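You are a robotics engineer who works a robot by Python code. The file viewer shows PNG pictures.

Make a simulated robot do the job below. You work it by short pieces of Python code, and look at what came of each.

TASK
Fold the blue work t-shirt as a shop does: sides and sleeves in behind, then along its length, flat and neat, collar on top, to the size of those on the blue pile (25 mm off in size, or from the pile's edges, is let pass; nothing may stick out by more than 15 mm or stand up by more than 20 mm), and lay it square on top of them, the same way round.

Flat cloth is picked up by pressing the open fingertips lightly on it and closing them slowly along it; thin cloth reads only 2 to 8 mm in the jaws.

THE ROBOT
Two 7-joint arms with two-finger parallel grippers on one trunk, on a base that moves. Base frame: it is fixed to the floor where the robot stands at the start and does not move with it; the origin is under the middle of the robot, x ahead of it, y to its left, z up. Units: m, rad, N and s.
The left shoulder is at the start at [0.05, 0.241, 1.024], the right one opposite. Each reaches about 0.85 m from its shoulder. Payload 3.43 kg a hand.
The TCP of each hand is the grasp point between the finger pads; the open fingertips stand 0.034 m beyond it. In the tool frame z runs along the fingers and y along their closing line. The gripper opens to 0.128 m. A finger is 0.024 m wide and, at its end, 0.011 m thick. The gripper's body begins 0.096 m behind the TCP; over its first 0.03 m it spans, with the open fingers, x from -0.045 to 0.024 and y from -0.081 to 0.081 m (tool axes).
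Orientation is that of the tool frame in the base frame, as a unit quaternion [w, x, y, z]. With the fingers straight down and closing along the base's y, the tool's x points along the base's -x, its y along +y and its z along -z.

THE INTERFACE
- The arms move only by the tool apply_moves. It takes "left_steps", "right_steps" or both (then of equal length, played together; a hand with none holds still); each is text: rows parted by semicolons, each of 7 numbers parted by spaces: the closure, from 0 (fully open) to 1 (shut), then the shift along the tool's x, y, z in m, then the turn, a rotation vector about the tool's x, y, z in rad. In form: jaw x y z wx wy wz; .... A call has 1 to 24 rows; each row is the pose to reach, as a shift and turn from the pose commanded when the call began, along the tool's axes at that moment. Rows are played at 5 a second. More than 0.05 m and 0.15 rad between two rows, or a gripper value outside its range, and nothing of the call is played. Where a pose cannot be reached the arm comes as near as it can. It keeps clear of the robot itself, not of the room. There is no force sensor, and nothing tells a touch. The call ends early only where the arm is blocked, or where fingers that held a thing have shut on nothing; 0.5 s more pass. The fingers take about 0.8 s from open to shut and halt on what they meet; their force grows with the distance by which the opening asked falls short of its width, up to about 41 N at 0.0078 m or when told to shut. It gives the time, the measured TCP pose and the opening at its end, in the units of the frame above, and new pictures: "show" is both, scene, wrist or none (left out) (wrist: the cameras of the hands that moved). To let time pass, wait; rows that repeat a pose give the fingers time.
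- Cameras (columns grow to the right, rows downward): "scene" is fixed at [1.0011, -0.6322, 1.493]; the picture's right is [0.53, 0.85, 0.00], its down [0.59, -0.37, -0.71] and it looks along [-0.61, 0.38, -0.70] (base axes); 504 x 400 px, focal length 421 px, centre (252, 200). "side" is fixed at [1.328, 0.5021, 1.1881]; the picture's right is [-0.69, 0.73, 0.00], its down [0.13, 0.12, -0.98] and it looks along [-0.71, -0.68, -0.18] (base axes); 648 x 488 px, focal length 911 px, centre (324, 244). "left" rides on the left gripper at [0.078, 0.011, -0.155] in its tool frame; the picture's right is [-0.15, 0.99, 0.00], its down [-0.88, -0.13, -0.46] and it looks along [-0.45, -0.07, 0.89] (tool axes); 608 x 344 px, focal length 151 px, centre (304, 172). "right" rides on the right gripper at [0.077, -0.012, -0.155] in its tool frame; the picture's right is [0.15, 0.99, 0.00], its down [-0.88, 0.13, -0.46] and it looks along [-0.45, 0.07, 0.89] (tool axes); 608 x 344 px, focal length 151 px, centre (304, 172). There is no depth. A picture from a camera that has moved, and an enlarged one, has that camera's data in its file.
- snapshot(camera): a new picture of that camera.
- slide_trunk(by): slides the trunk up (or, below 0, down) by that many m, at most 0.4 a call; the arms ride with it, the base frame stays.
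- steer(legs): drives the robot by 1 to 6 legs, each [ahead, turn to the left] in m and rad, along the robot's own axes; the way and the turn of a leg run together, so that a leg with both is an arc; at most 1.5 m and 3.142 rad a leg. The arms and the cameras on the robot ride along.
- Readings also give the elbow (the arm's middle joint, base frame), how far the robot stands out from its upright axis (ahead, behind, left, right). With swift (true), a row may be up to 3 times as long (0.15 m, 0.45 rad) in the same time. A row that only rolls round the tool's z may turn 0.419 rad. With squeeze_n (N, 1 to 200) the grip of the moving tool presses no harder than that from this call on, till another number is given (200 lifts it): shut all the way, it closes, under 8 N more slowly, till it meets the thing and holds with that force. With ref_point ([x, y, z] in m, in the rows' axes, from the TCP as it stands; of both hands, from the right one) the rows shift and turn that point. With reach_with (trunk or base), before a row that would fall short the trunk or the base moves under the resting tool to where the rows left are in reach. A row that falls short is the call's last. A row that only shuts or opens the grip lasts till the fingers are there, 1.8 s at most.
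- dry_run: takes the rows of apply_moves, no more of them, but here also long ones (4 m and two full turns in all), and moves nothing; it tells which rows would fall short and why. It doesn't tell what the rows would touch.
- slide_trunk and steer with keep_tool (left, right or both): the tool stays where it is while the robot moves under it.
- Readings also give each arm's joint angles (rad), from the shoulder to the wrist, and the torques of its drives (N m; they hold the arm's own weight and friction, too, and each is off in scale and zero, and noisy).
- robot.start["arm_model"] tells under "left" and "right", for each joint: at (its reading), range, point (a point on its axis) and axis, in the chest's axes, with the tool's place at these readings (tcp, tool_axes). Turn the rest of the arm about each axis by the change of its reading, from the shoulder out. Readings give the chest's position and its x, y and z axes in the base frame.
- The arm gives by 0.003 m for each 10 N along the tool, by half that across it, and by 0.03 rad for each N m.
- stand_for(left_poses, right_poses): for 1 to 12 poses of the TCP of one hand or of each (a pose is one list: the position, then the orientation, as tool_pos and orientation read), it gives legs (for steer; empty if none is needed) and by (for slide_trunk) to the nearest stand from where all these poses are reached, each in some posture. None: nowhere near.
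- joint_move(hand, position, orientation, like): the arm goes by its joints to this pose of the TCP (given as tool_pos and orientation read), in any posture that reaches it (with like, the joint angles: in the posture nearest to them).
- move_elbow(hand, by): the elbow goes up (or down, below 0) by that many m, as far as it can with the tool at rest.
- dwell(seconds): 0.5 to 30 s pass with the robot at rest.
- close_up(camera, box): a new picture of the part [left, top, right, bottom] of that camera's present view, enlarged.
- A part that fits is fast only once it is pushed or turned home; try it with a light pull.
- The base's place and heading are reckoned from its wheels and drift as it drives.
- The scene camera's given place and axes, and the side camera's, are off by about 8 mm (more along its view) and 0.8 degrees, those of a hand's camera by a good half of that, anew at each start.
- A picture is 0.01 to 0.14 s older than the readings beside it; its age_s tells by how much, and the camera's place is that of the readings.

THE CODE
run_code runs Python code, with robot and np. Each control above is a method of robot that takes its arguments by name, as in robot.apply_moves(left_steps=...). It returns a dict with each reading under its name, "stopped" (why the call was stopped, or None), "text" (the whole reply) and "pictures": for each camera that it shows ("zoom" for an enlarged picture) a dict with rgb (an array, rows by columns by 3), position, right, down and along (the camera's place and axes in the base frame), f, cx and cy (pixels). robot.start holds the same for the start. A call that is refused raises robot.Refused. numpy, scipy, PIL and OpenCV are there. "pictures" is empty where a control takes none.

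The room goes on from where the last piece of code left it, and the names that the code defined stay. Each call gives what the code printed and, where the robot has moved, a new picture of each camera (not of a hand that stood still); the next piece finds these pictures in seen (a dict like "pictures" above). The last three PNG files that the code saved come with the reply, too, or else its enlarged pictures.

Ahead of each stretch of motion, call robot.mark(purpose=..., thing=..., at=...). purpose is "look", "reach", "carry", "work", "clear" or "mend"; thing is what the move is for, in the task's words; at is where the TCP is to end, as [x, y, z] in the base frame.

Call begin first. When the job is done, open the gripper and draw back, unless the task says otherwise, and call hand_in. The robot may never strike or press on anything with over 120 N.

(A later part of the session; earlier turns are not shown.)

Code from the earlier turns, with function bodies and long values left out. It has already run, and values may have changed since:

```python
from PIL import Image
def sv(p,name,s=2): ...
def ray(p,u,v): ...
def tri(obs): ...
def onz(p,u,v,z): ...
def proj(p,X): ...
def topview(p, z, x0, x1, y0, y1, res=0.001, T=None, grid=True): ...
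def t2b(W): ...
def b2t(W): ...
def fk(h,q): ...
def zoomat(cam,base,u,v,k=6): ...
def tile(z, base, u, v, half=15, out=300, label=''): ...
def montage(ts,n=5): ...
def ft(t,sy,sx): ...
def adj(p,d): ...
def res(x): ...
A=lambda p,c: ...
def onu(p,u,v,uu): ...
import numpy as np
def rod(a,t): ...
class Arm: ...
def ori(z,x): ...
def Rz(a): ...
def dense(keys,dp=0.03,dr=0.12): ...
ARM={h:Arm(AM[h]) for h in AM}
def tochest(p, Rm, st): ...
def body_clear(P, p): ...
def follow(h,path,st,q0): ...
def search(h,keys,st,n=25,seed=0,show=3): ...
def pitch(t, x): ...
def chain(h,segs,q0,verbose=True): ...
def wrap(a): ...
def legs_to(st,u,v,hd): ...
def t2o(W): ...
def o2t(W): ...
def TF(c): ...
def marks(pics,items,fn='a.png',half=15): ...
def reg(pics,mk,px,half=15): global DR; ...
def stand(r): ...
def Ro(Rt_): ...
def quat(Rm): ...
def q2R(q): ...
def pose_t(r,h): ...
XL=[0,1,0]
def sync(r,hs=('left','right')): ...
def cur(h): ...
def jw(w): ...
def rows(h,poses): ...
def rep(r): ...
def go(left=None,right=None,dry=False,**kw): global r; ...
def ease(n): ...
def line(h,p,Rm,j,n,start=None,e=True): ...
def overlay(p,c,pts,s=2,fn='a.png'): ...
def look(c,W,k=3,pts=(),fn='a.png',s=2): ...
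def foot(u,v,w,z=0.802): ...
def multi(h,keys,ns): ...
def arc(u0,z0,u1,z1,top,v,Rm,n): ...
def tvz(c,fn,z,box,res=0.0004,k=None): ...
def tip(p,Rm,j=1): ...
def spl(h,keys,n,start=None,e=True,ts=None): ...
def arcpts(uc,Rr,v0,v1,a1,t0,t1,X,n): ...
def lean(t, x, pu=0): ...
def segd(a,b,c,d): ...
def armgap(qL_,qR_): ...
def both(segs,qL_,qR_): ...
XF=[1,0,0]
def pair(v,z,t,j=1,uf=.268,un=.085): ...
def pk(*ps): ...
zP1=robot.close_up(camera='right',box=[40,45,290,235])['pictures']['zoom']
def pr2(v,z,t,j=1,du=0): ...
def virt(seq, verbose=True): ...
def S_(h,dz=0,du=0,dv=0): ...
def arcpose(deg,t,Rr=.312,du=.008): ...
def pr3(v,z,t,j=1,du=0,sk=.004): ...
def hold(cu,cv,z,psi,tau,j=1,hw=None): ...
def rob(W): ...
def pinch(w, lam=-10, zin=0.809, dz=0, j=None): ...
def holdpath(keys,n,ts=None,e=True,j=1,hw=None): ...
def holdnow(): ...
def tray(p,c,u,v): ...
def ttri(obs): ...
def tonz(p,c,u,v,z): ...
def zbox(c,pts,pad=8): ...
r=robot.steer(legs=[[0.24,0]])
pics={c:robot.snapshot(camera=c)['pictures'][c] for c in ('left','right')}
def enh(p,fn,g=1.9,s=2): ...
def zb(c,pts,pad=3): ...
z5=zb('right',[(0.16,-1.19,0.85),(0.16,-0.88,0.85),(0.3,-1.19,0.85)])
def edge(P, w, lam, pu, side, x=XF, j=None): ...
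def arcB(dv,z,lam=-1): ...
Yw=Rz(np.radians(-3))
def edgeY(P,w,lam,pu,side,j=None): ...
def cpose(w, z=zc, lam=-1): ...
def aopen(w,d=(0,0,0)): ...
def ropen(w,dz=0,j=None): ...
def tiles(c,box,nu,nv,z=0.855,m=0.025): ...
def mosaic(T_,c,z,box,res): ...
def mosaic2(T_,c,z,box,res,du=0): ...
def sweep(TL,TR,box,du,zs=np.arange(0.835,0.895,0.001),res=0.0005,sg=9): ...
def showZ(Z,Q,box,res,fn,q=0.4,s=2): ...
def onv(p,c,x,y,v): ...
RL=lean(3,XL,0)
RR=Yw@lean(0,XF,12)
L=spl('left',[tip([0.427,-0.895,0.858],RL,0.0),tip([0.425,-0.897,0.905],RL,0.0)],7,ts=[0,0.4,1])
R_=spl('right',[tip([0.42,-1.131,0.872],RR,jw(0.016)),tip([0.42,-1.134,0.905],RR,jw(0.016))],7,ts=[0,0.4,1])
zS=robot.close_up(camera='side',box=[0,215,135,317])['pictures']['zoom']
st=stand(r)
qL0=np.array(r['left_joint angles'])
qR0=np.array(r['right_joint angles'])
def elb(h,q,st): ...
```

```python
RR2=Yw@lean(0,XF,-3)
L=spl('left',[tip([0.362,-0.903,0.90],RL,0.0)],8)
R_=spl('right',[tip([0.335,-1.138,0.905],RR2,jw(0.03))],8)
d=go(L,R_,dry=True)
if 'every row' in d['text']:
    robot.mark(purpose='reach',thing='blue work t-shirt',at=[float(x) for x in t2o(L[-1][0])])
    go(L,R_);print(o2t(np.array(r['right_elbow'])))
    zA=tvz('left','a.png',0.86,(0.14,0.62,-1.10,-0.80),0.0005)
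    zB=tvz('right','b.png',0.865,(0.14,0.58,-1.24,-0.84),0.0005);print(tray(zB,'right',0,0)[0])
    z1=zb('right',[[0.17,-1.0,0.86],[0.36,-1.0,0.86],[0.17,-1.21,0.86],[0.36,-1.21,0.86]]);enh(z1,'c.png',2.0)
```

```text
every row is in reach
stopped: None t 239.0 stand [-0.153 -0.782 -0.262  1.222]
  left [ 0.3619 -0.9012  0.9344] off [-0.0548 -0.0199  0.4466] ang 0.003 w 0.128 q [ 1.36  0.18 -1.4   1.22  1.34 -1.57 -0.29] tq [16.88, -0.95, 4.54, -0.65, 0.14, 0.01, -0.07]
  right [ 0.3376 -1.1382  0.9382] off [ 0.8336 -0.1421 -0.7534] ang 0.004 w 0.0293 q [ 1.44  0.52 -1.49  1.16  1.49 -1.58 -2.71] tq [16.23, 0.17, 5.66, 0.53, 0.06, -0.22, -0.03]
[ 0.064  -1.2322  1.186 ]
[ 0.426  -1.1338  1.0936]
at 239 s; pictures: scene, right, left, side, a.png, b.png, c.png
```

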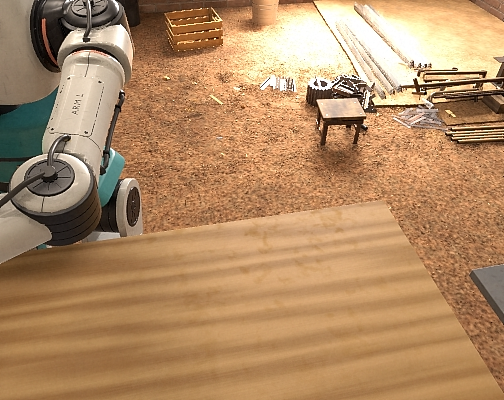

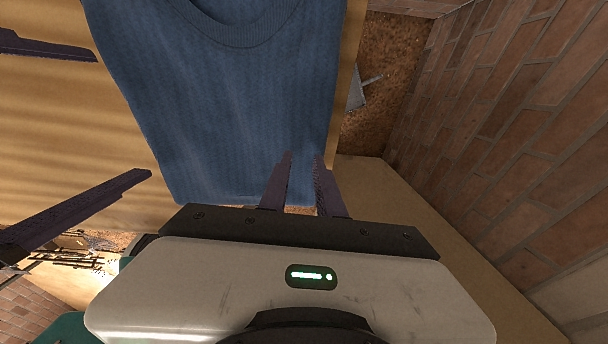

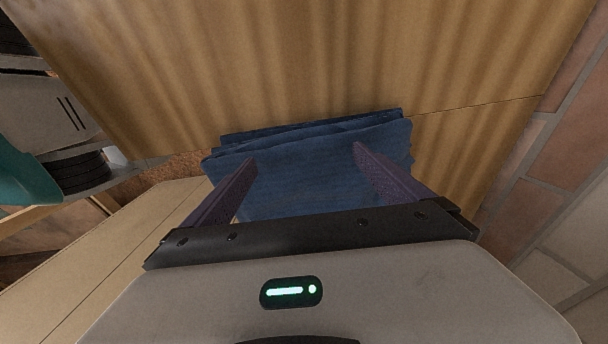

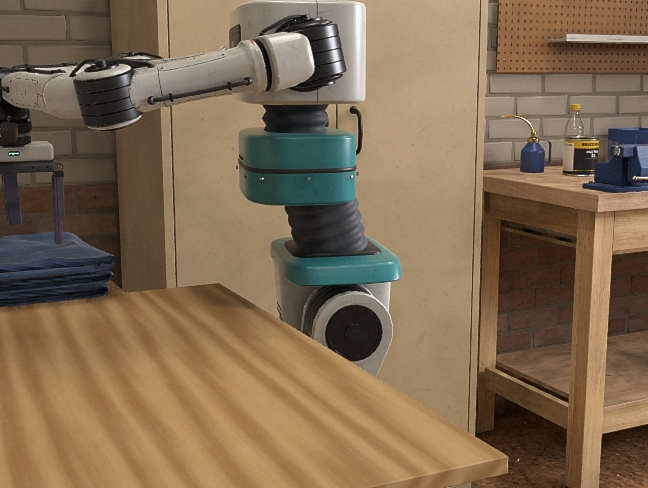

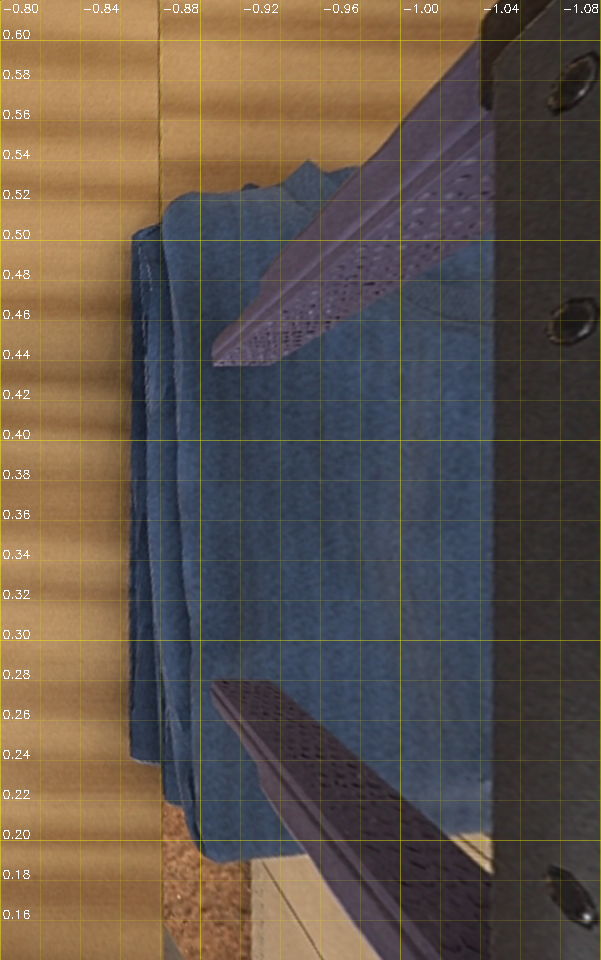

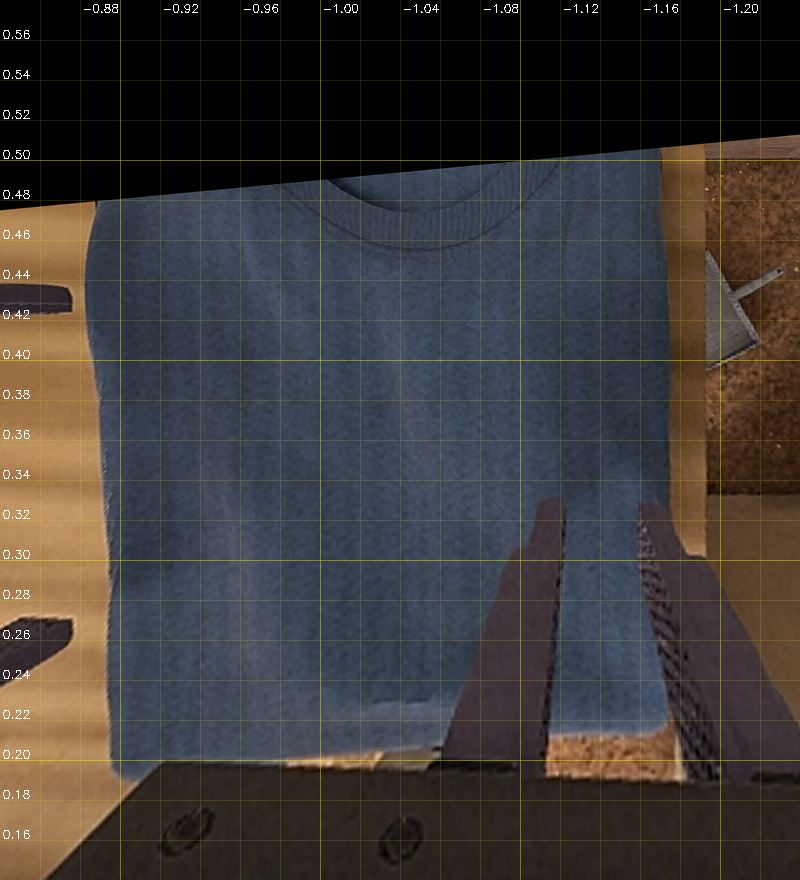

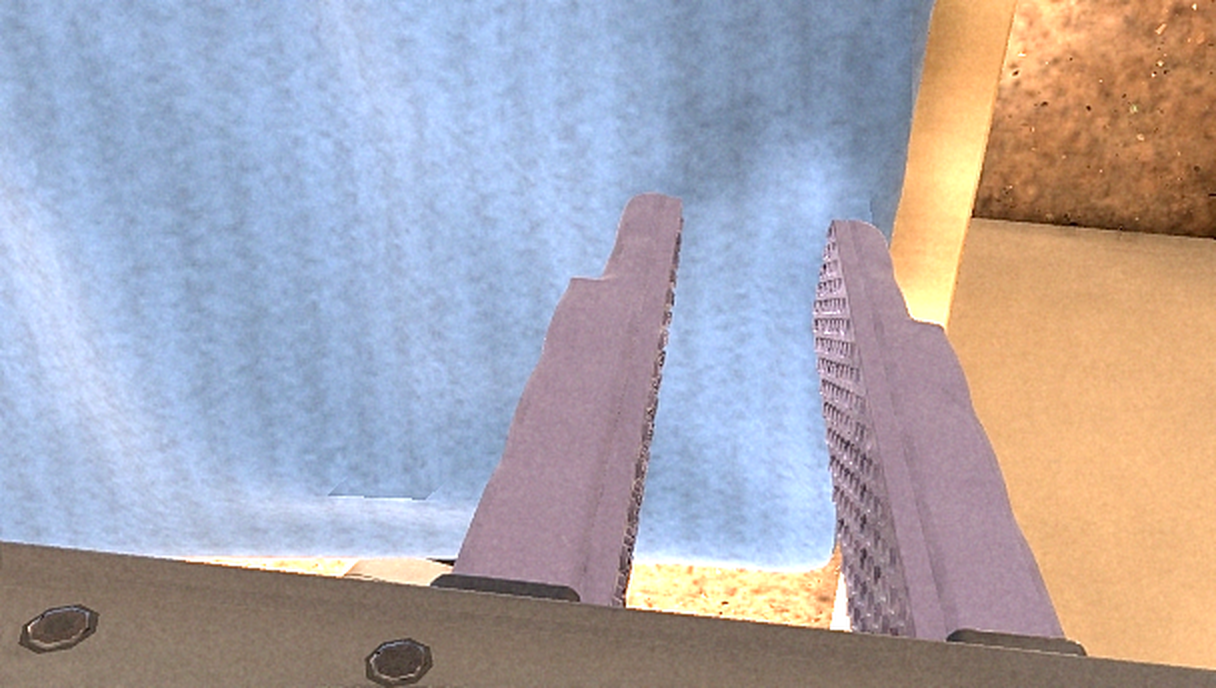

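```python
RR3=Yw@lean(0,XF,-12)
w2=jw(0.03);w3=jw(0.108)
kL=[tip([0.362,-0.903,0.8525],RL,0.0)];kR=[tip([0.33,-1.143,0.8535],RR2,w2)]
L=spl('left',kL,6);R_=spl('right',kR,6)
aL=tip([0.362,-0.902,0.8525],RL,0.0);aR=tip([0.33,-1.139,0.8535],RR2,w2)
L+=spl('left',[aL],2,start=L[-1],e=False);R_+=spl('right',[aR],2,start=R_[-1],e=False)
L+=spl('left',[tip([0.36,-0.902,0.885],RL,0.0),tip([0.335,-0.905,0.905],RL,0.0),tip([0.292,-0.91,0.90],RL,0.0)],12,start=aL,ts=[0,0.35,0.6,1])
R_+=spl('right',[tip([0.328,-1.139,0.888],RR2,w2),tip([0.30,-1.125,0.908],Yw@lean(0,XF,-6),jw(0.06)),tip([0.248,-1.102,0.905],RR3,w3)],12,start=aR,ts=[0,0.35,0.6,1])
o=follow('right',[p[:2] for p in R_],stand(r),np.array(r['right_joint angles']));print('e%.3f mg%.2f'%o[:2],elb('right',o[3][-1],stand(r)))
o=follow('left',[p[:2] for p in L],stand(r),np.array(r['left_joint angles']));print('e%.3f mg%.2f cl%.3f'%o[:3])
d=go(L,R_,dry=True)
e_=elb('right',follow('right',[p[:2] for p in R_],stand(r),np.array(r['right_joint angles']))[3][-1],stand(r))
if 'every row' in d['text'] and np.hypot(e_[0]+0.03,e_[1]+1.353)>0.105:
    robot.mark(purpose='work',thing='blue work t-shirt',at=[float(x) for x in t2o(L[-1][0])])
    go(L,R_);print(o2t(np.array(r['right_elbow'])))
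    zA=tvz('left','a.png',0.86,(0.14,0.62,-1.10,-0.80),0.0005)
    zB=tvz('right','b.png',0.865,(0.14,0.50,-1.24,-0.84),0.0005);print(tray(zB,'right',0,0)[0])
    zS=robot.close_up(camera='side',box=[0,215,135,317])['pictures']['zoom'];enh(zS,'s.png',2.0)
```

```text
e0.000 mg0.28 [ 0.047 -1.253  1.219]
e0.000 mg0.47 cl0.116
every row is in reach
stopped: None t 243.4 stand [-0.153 -0.782 -0.262  1.22 ]
  left [ 0.2917 -0.9079  0.9341] off [-0.2994  0.2902  0.1466] ang 0.003 w 0.128 q [ 1.33  0.2  -1.42  1.49  1.33 -1.6  -0.05] tq [15.86, -1.16, 5.53, 0.17, 0.09, -0.09, 0.05]
  right [ 0.255  -1.1027  0.9374] off [-0.0113 -0.3515 -0.857 ] ang 0.004 w 0.1081 q [ 1.44  0.62 -1.53  1.46  1.59 -1.69 -2.51] tq [15.05, 0.91, 6.14, 0.44, 0.17, -0.32, -0.04]
[ 0.0431 -1.2532  1.185 ]
[ 0.3669 -1.099   1.0771]
at 243 s; pictures: scene, right, left, side, a.png, b.png, s.png
```

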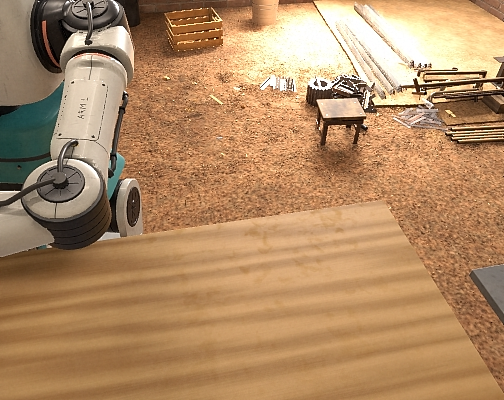

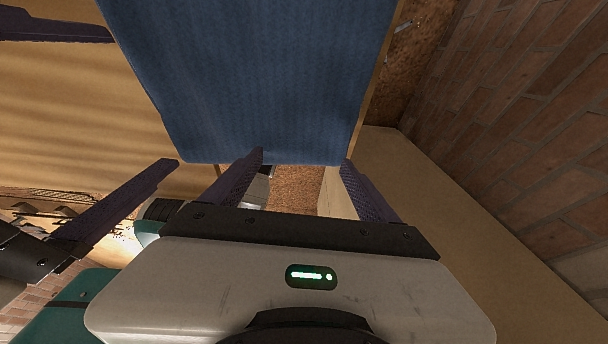

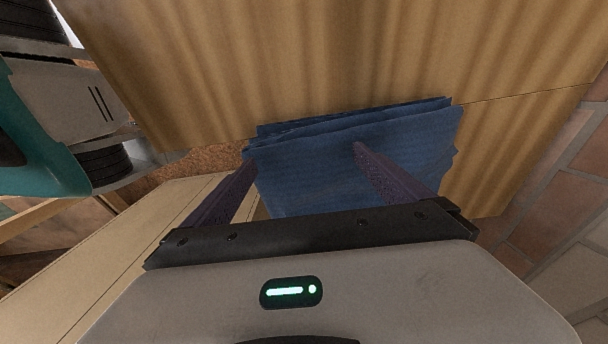

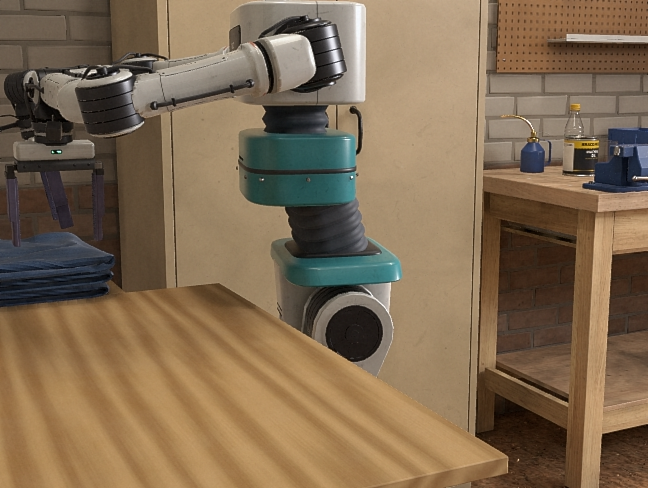

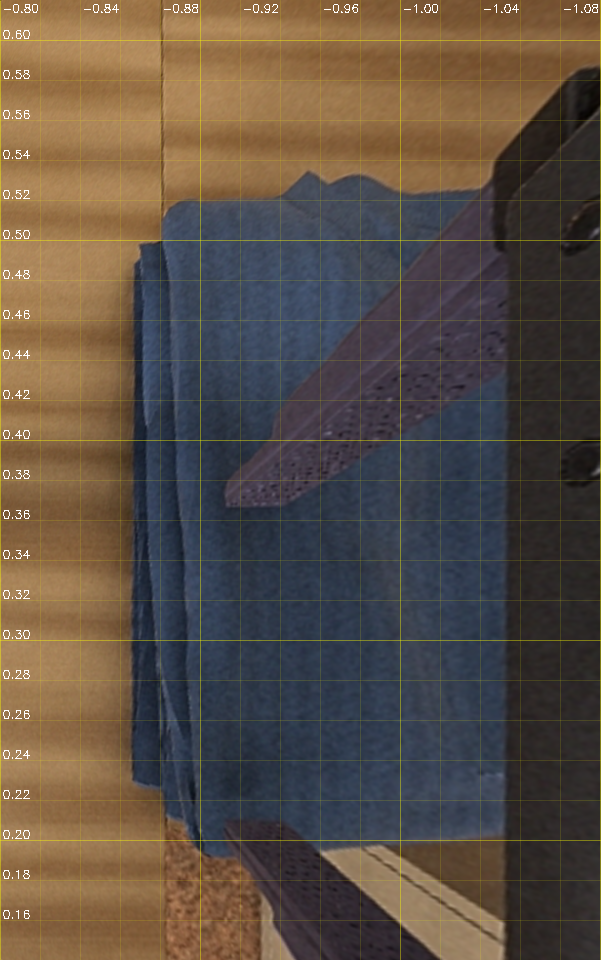

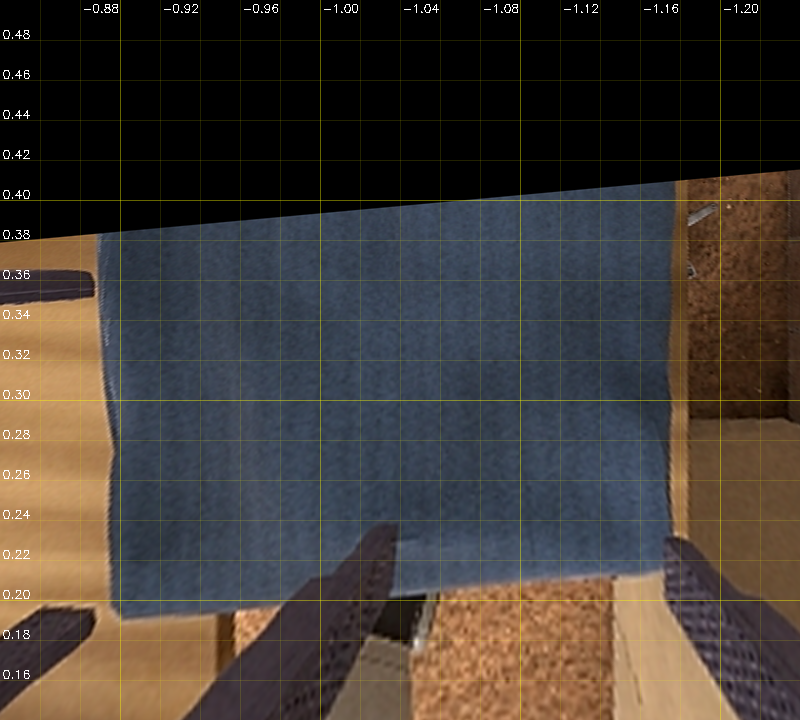

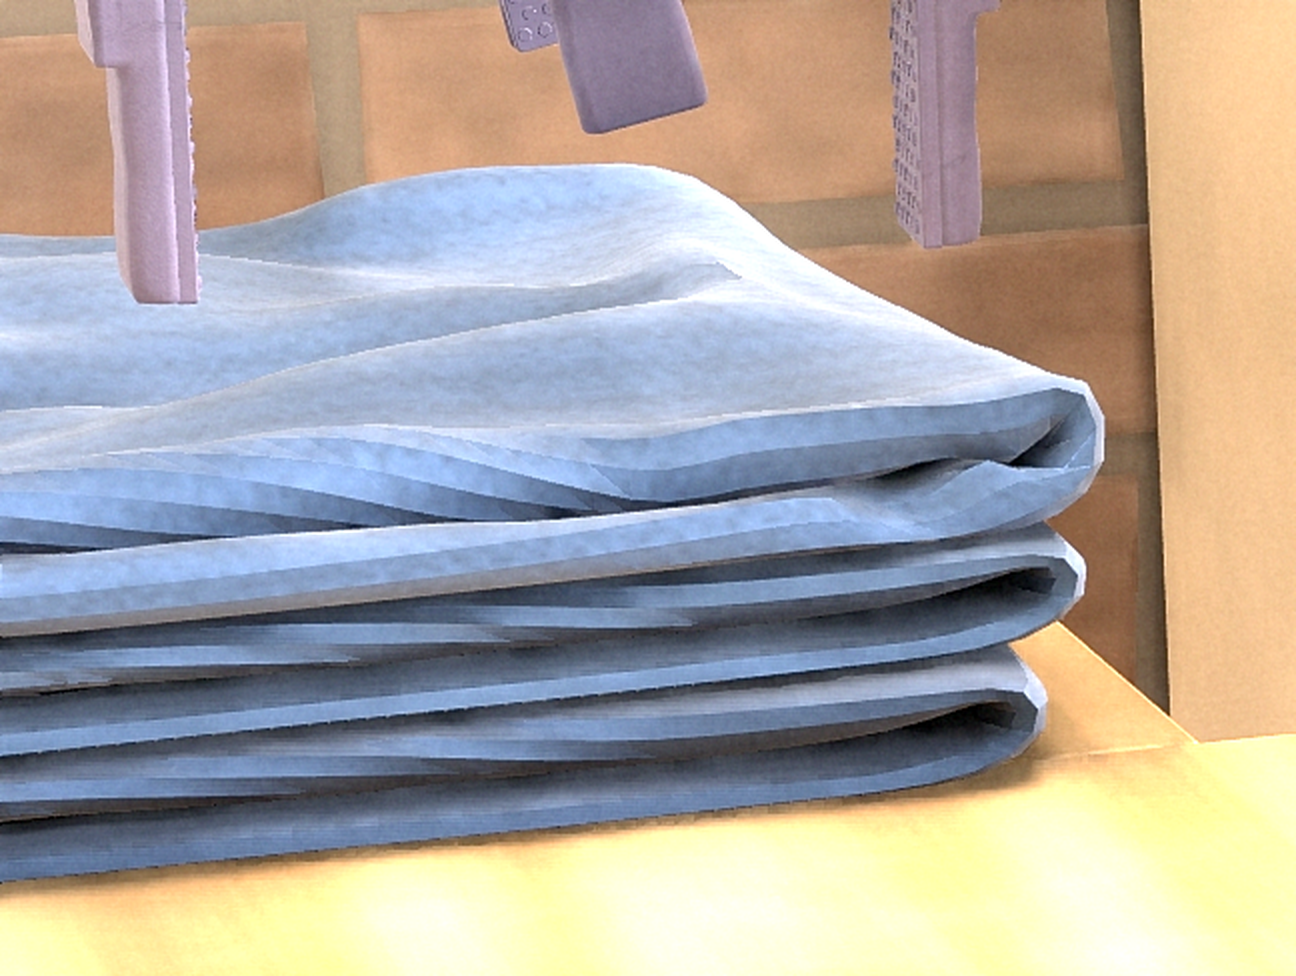

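```python
aL=tip([0.285,-0.911,0.853],RL,0.0);aR=tip([0.24,-1.100,0.8545],RR3,w3)
L=spl('left',[aL],6)+[aL];R_=spl('right',[aR],6)+[aR]
L2=spl('left',[tip([0.286,-0.911,0.89],RL,0.0),tip([0.36,-0.895,1.01],lean(10,XL,0),0.0)],14,start=aL,ts=[0,0.3,1])
R2=spl('right',[tip([0.243,-1.10,0.892],RR3,w3),tip([0.36,-1.13,1.02],Yw@lean(0,XF,3),0.0)],14,start=aR,ts=[0,0.3,1])
o=follow('right',[p[:2] for p in R_+R2],stand(r),np.array(r['right_joint angles']));print('e%.3f mg%.2f'%o[:2],[elb('right',q,stand(r)) for q in o[3][5::4]])
d=go(L+L2,R_+R2,dry=True)
if 'every row' in d['text']:
    robot.mark(purpose='work',thing='blue work t-shirt',at=[float(x) for x in t2o(aL[0])])
    go(L,R_)
    robot.mark(purpose='clear',thing='blue work t-shirt',at=[float(x) for x in t2o(L2[-1][0])])
    go(L2,R2);print(o2t(np.array(r['right_elbow'])))
    zA=tvz('left','a.png',0.86,(0.14,0.62,-1.24,-0.80),0.0005)
    zB=tvz('right','b.png',0.86,(0.14,0.62,-1.24,-0.80),0.0005);print(tray(zA,'left',0,0)[0],tray(zB,'right',0,0)[0])
    zS=robot.close_up(camera='side',box=[0,215,135,317])['pictures']['zoom'];enh(zS,'s.png',2.0)
```

```text
e0.000 mg0.32 [array([ 0.044, -1.253,  1.187]), array([ 0.044, -1.254,  1.199]), array([ 0.039, -1.26 ,  1.228]), array([ 0.049, -1.247,  1.258])]
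every row is in reach
stopped: None t 245.0 stand [-0.154 -0.782 -0.262  1.22 ]
  left [ 0.2852 -0.9093  0.8883] off [ 0.2434 -0.0381  1.3466] ang 0.006 w 0.128 q [ 1.25  0.2  -1.47  1.48  1.26 -1.53 -0.05] tq [13.25, -1.8, 3.44, 0.37, 0.28, 0.16, 0.1]
  right [ 0.2472 -1.1004  0.8882] off [ 0.1192 -0.0445  0.443 ] ang 0.004 w 0.1082 q [ 1.35  0.62 -1.55  1.46  1.52 -1.61 -2.51] tq [13.93, 0.88, 5.28, 1.22, 0.16, -0.08, -0.09]
stopped: None t 248.4 stand [-0.153 -0.782 -0.262  1.222]
  left [ 0.3599 -0.8893  1.0439] off [-0.1267 -0.1831  0.4165] ang 0.005 w 0.128 q [ 1.48  0.29 -1.26  1.38  1.47 -1.66 -0.25] tq [16.25, -0.93, 4.9, -0.15, -0.07, 0.17, 0.11]
  right [ 0.3587 -1.1308  1.0542] off [ 0.5209 -0.8697  0.2466] ang 0.007 w 0.1271 q [ 1.62  0.51 -1.43  1.18  1.53 -1.7  -2.69] tq [17.02, -0.45, 5.12, 0.6, -0.16, 0.09, 0.05]
[ 0.0683 -1.2295  1.239 ]
[ 0.3711 -0.789   1.1801] [ 0.4309 -1.1253  1.218 ]
at 248 s; pictures: scene, right, left, side, a.png, b.png, s.png
```

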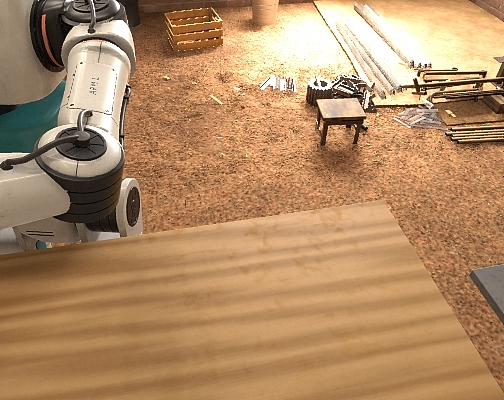

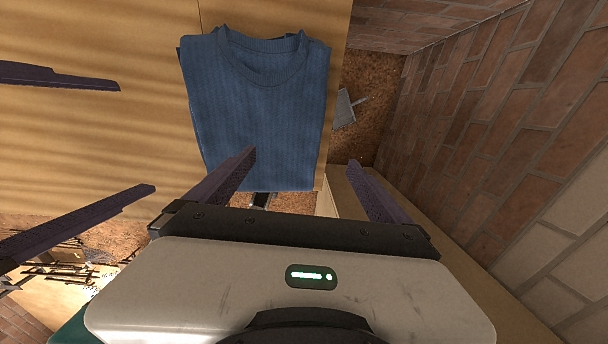

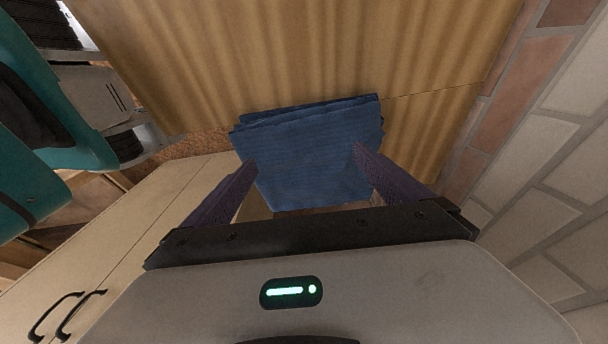

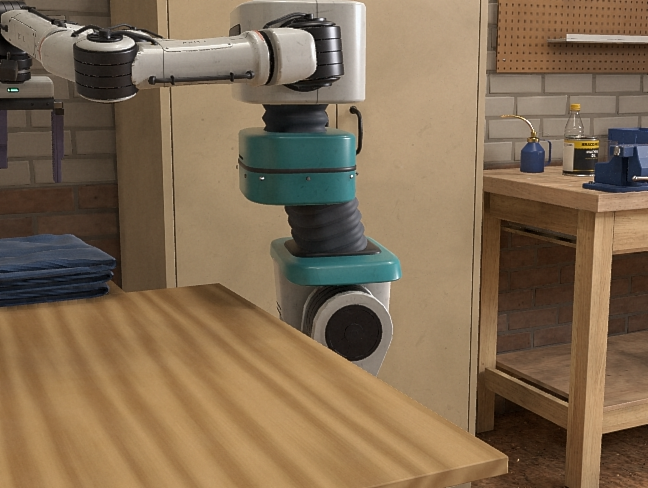

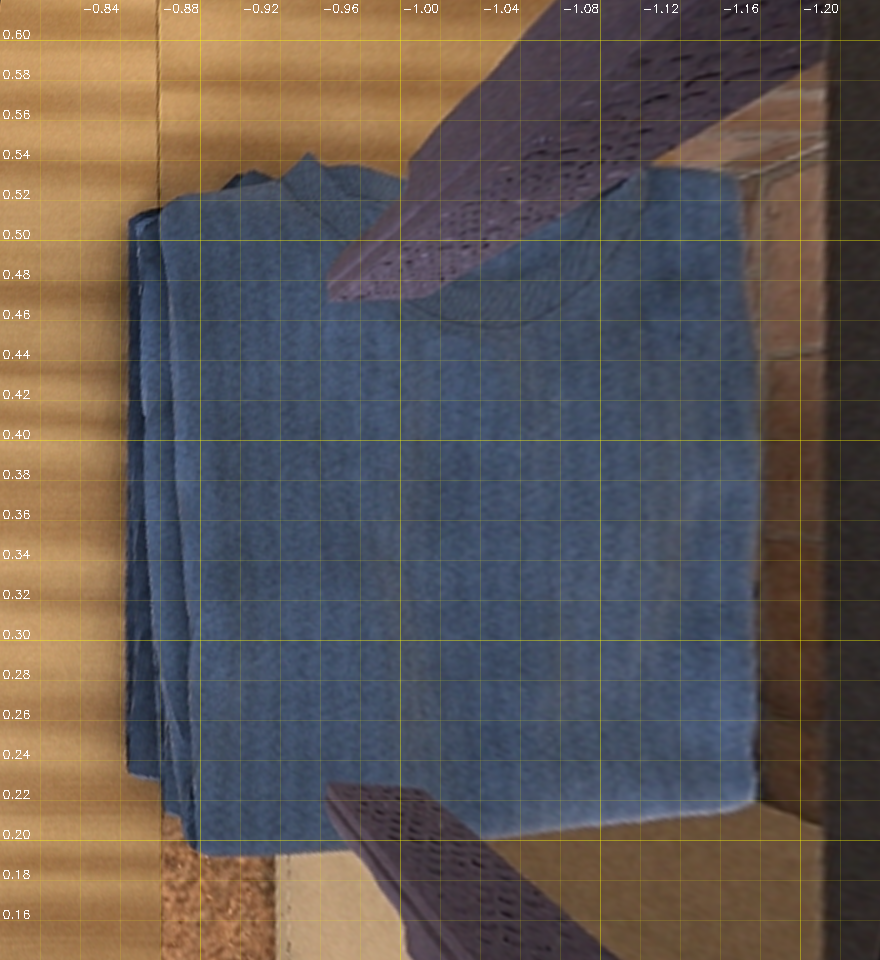

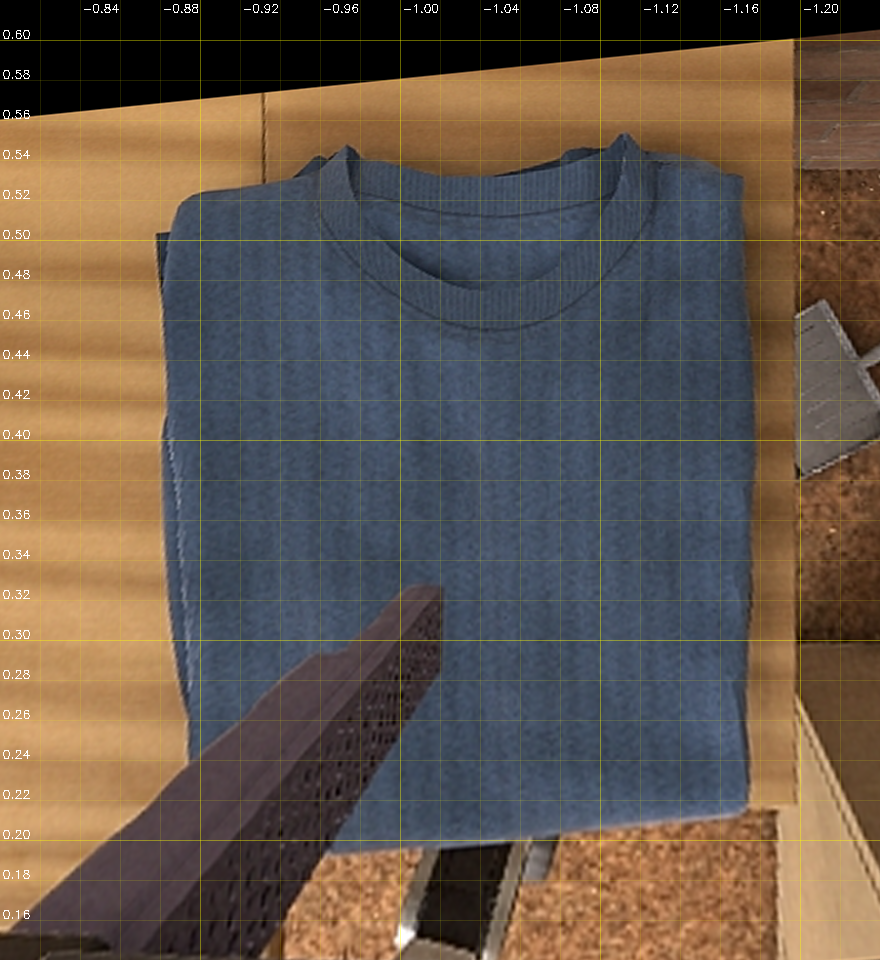

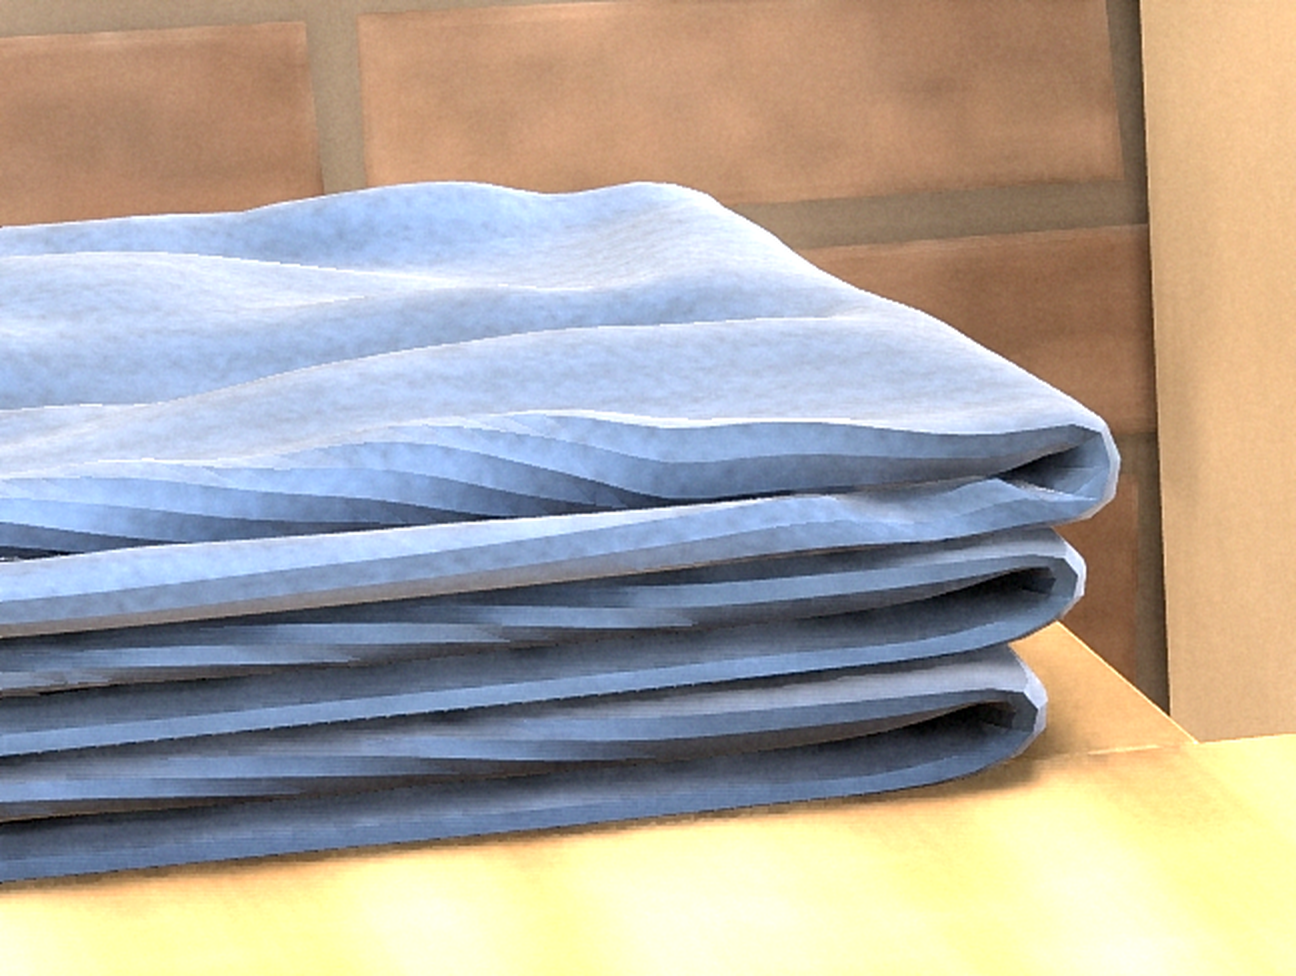

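```python
BX=(0.18,0.57,-1.20,-0.855)
TL=tiles('left',BX,3,3,m=0.015);TR=tiles('right',BX,3,2,m=0.015)
best=None
for du in(0.0,-0.001,-0.002,-0.003,-0.004):
    Z,Q=sweep(TL,TR,BX,du,zs=np.arange(0.842,0.882,0.001),res=0.001,sg=5);s_=np.median(Q[120:260,60:300]);print(du,s_)
    if best is None or s_>best[0]:best=(s_,du)
Z,Q=sweep(TL,TR,BX,best[1],zs=np.arange(0.835,0.89,0.001),res=0.0007,sg=8)
showZ(Z,Q,BX,0.0007,'a.png',q=0.35)
mL=mosaic(TL,'left',0.857,BX,0.0004);mR=mosaic(TR,'right',0.857,BX,0.0004)
for m_,fn in((mL,'b.png'),(mR,'c.png')):
    Image.fromarray((np.clip((m_/255)**0.9*1.7,0,1)*255).astype(np.uint8)).save(fn)
```

```text
0.0 0.5405607
-0.001 0.6982615
-0.002 0.75852376
-0.003 0.6018118
-0.004 0.5305588
at 248 s; pictures: a.png, b.png, c.png
```

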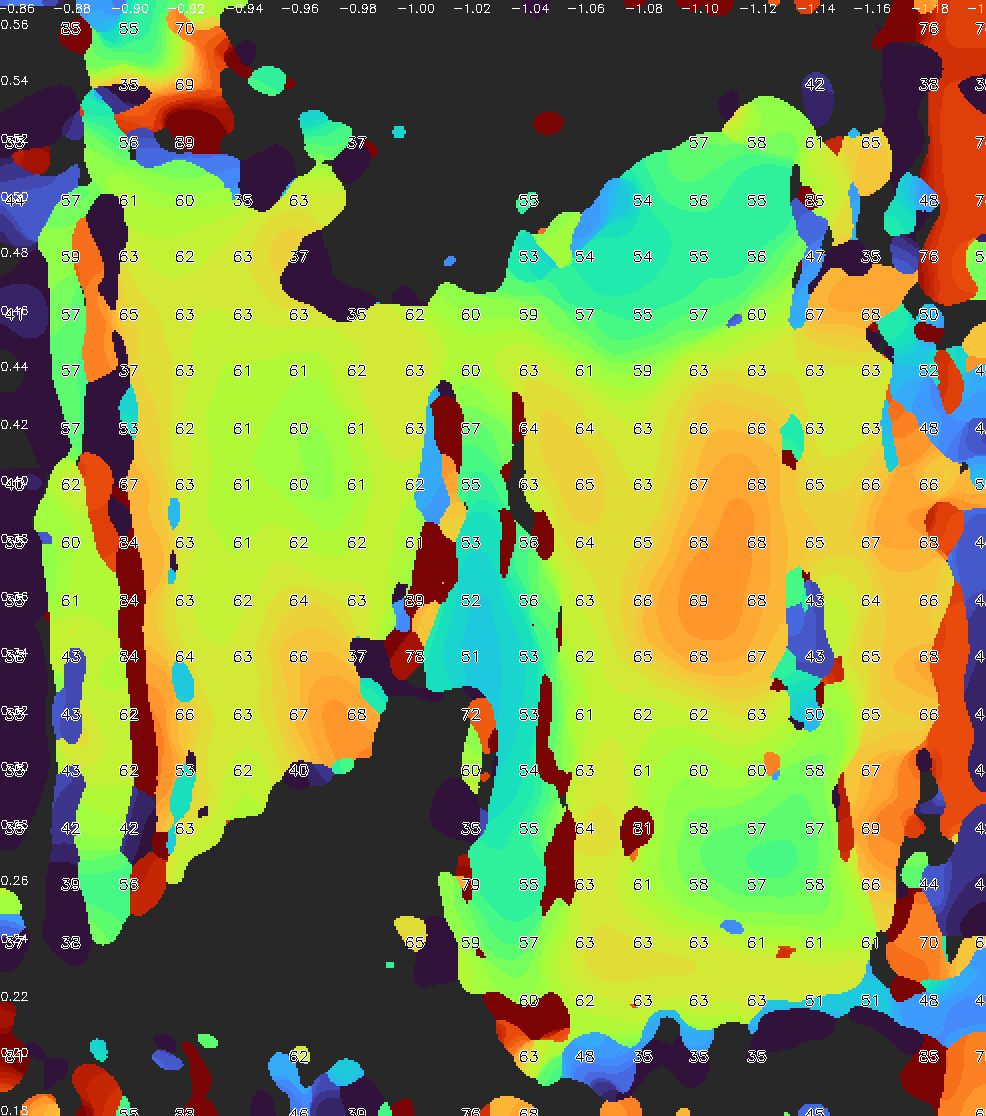

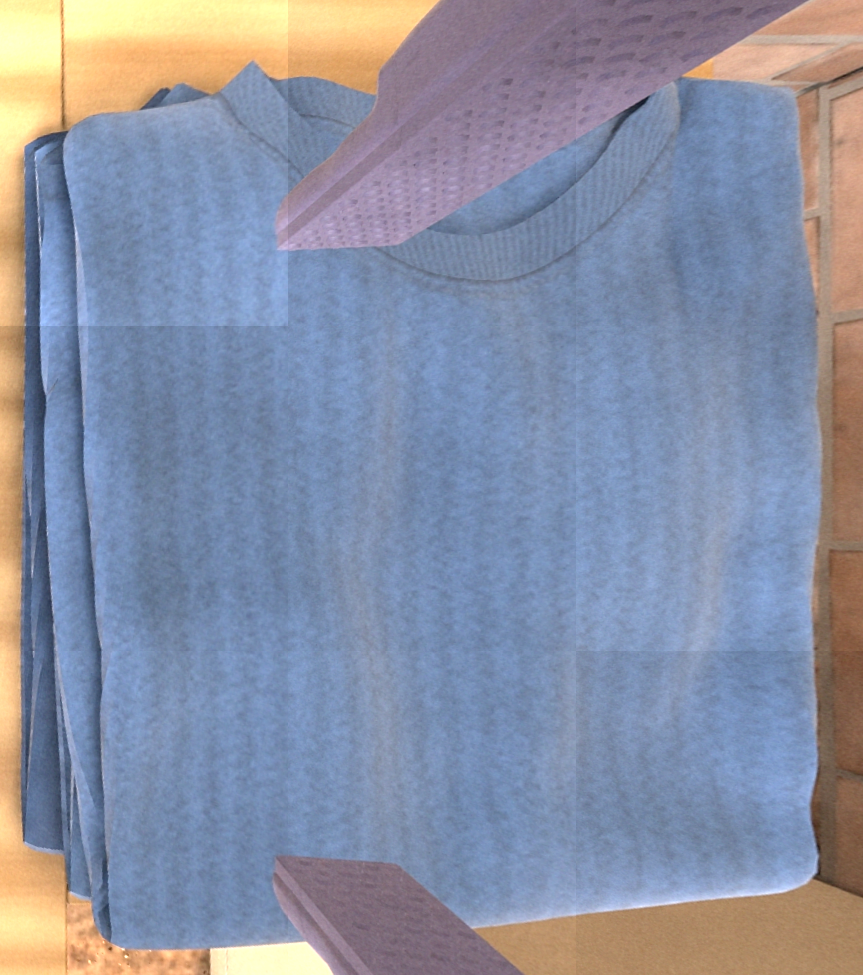

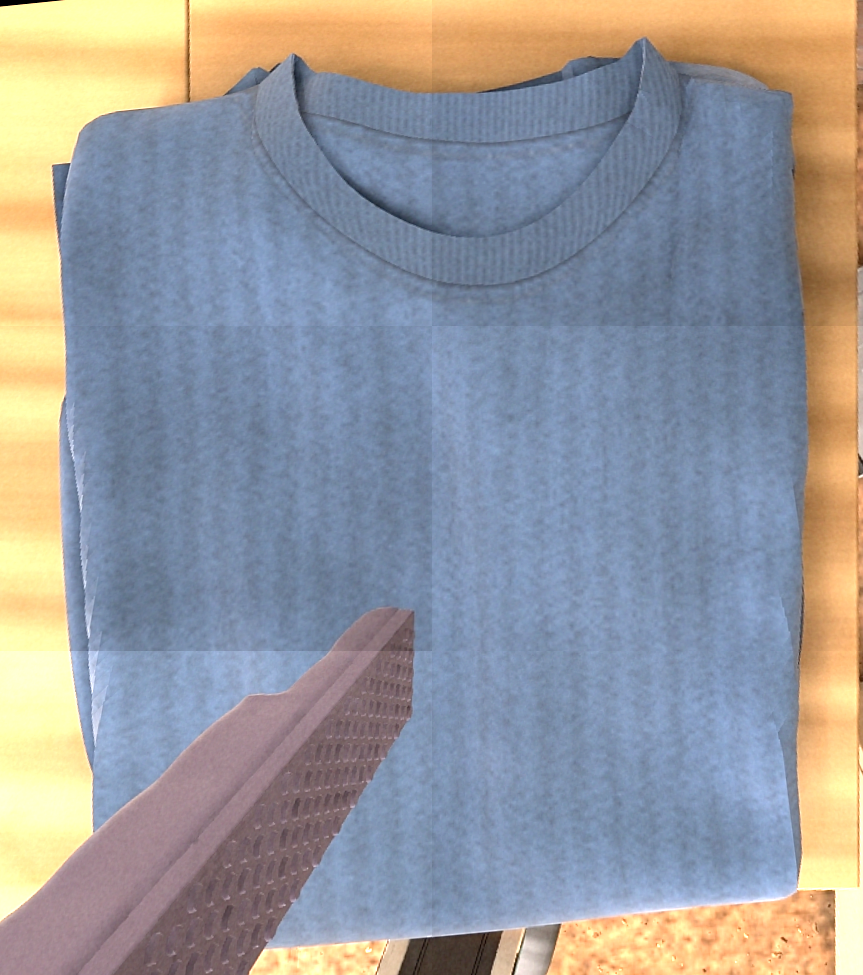

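```python
def walk(o,nm,d=0):
    if isinstance(o,dict):
        if 'rgb' in o and 'position' in o: yield nm,o
        elif d<3:
            for k,v in o.items():
                if isinstance(v,(dict,list,tuple)): yield from walk(v,nm+'[%r]'%(k,),d+1)
    elif isinstance(o,(list,tuple)) and d<3 and len(o)<20:
        for i,v in enumerate(o):
            if isinstance(v,(dict,list,tuple)): yield from walk(v,nm+'[%d]'%i,d+1)
seen_ids=set()
for k,v in list(globals().items()):
    if k.startswith('_') or k in('TL','TR'):continue
    for nm,p in walk(v,k):
        if id(p) in seen_ids: continue
        seen_ids.add(id(p))
        pos=o2t(np.array(p['position']))
        if pos[1]<-0.45 and p['rgb'].shape[1]==608: print(nm,pos.round(3),round(p['f']),np.round(p['along'],2))
import os;print(sorted(os.listdir('.'))[:80])
```

```text
seen['right'] [ 0.429 -1.123  1.213] 151 [-0.4   0.11 -0.91]
seen['left'] [ 0.372 -0.786  1.183] 151 [-0.28 -0.53 -0.8 ]
P0['right'] [-0.14  -0.512  1.268] 151 [ 0.45  0.07 -0.89]
z1 [ 0.423 -1.132  1.089] 503 [-0.48  0.15 -0.86]
z2 [ 0.436 -0.82   1.09 ] 667 [-0.24 -0.44 -0.87]
z3 [-0.14  -0.512  1.268] 385 [ 0.45  0.07 -0.89]
z4 [ 0.347 -1.189  1.158] 576 [ 0.49  0.29 -0.82]
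z5 [ 0.347 -1.189  1.158] 311 [ 0.49  0.29 -0.82]
z6 [ 0.347 -0.825  1.157] 360 [ 0.17 -0.55 -0.82]
z7 [-0.14  -0.512  1.268] 611 [ 0.45  0.07 -0.89]
z9 [-0.14  -0.512  1.268] 433 [ 0.45  0.07 -0.89]
Z0[('right', 'TR')] [-0.14  -0.512  1.268] 905 [ 0.45  0.07 -0.89]
Z0[('right', 'hemN')] [-0.14  -0.512  1.268] 905 [ 0.45  0.07 -0.89]
Z0[('right', 'pit')] [-0.14  -0.512  1.268] 905 [ 0.45  0.07 -0.89]
Z0[('right', 'slvlo')] [-0.14  -0.512  1.268] 905 [ 0.45  0.07 -0.89]
Z0[('right', 'sho')] [-0.14  -0.512  1.268] 905 [ 0.45  0.07 -0.89]
Z0[('right', 'notch')] [-0.14  -0.512  1.268] 905 [ 0.45  0.07 -0.89]
Z0[('right', 'leafNR')] [-0.14  -0.512  1.268] 905 [ 0.45  0.07 -0.89]
Z0[('right', 'leafFR')] [-0.14  -0.512  1.268] 905 [ 0.45  0.07 -0.89]
zl2 [ 0.375 -0.876  1.089] 251 [-0.27  0.37 -0.89]
zr2 [ 0.066 -0.743  1.089] 230 [ 0.37 -0.27 -0.89]
z3A [-0.143 -0.512  1.272] 385 [ 0.45  0.07 -0.89]
pics['left'] [ 0.347 -0.825  1.157] 151 [ 0.17 -0.55 -0.82]
pics['right'] [ 0.347 -1.189  1.158] 151 [ 0.49  0.29 -0.82]
picR1 [ 0.087 -0.848  1.106] 151 [ 0.1   0.44 -0.89]
picR2 [ 0.19  -0.849  1.089] 151 [ 0.1   0.45 -0.89]
picR3 [ 0.391 -0.933  1.088] 151 [ 0.15  0.43 -0.89]
zP1 [-0.043 -1.041  1.098] 273 [ 0.4   0.22 -0.89]
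zr [ 0.066 -0.743  1.089] 210 [ 0.37 -0.27 -0.89]
z_ [ 0.479 -1.13   1.169] 220 [-0.14 -0.01 -0.99]
R0_ [-0.143 -0.512  1.272] 151 [ 0.45  0.07 -0.89]
zA [ 0.372 -0.786  1.183] 275 [-0.28 -0.53 -0.8 ]
zB [ 0.429 -1.123  1.213] 242 [-0.4   0.11 -0.91]
zA2 [ 0.535 -0.783  1.029] 785 [-0.48 -0.42 -0.77]
zB2 [ 0.469 -1.088  1.164] 750 [-0.   -0.07 -1.  ]
z3_ [ 0.347 -0.825  1.157] 730 [ 0.17 -0.55 -0.82]
zB3 [ 0.496 -1.139  1.072] 412 [-0.05  0.02 -1.  ]
['.link', '.mark', '.new', '.shown', 'a.png', 'b.png', 'c.png', 'kin.py', 'now.json', 'pics', 'printed.txt', 's.png']
at 248 s; pictures: none, as the robot has not moved
```

```python
sv(zP1,'a.png');sv(pics['right'],'b.png');enh(z5,'c.png',1.6)
```

```text
at 248 s; pictures: a.png, b.png, c.png
```

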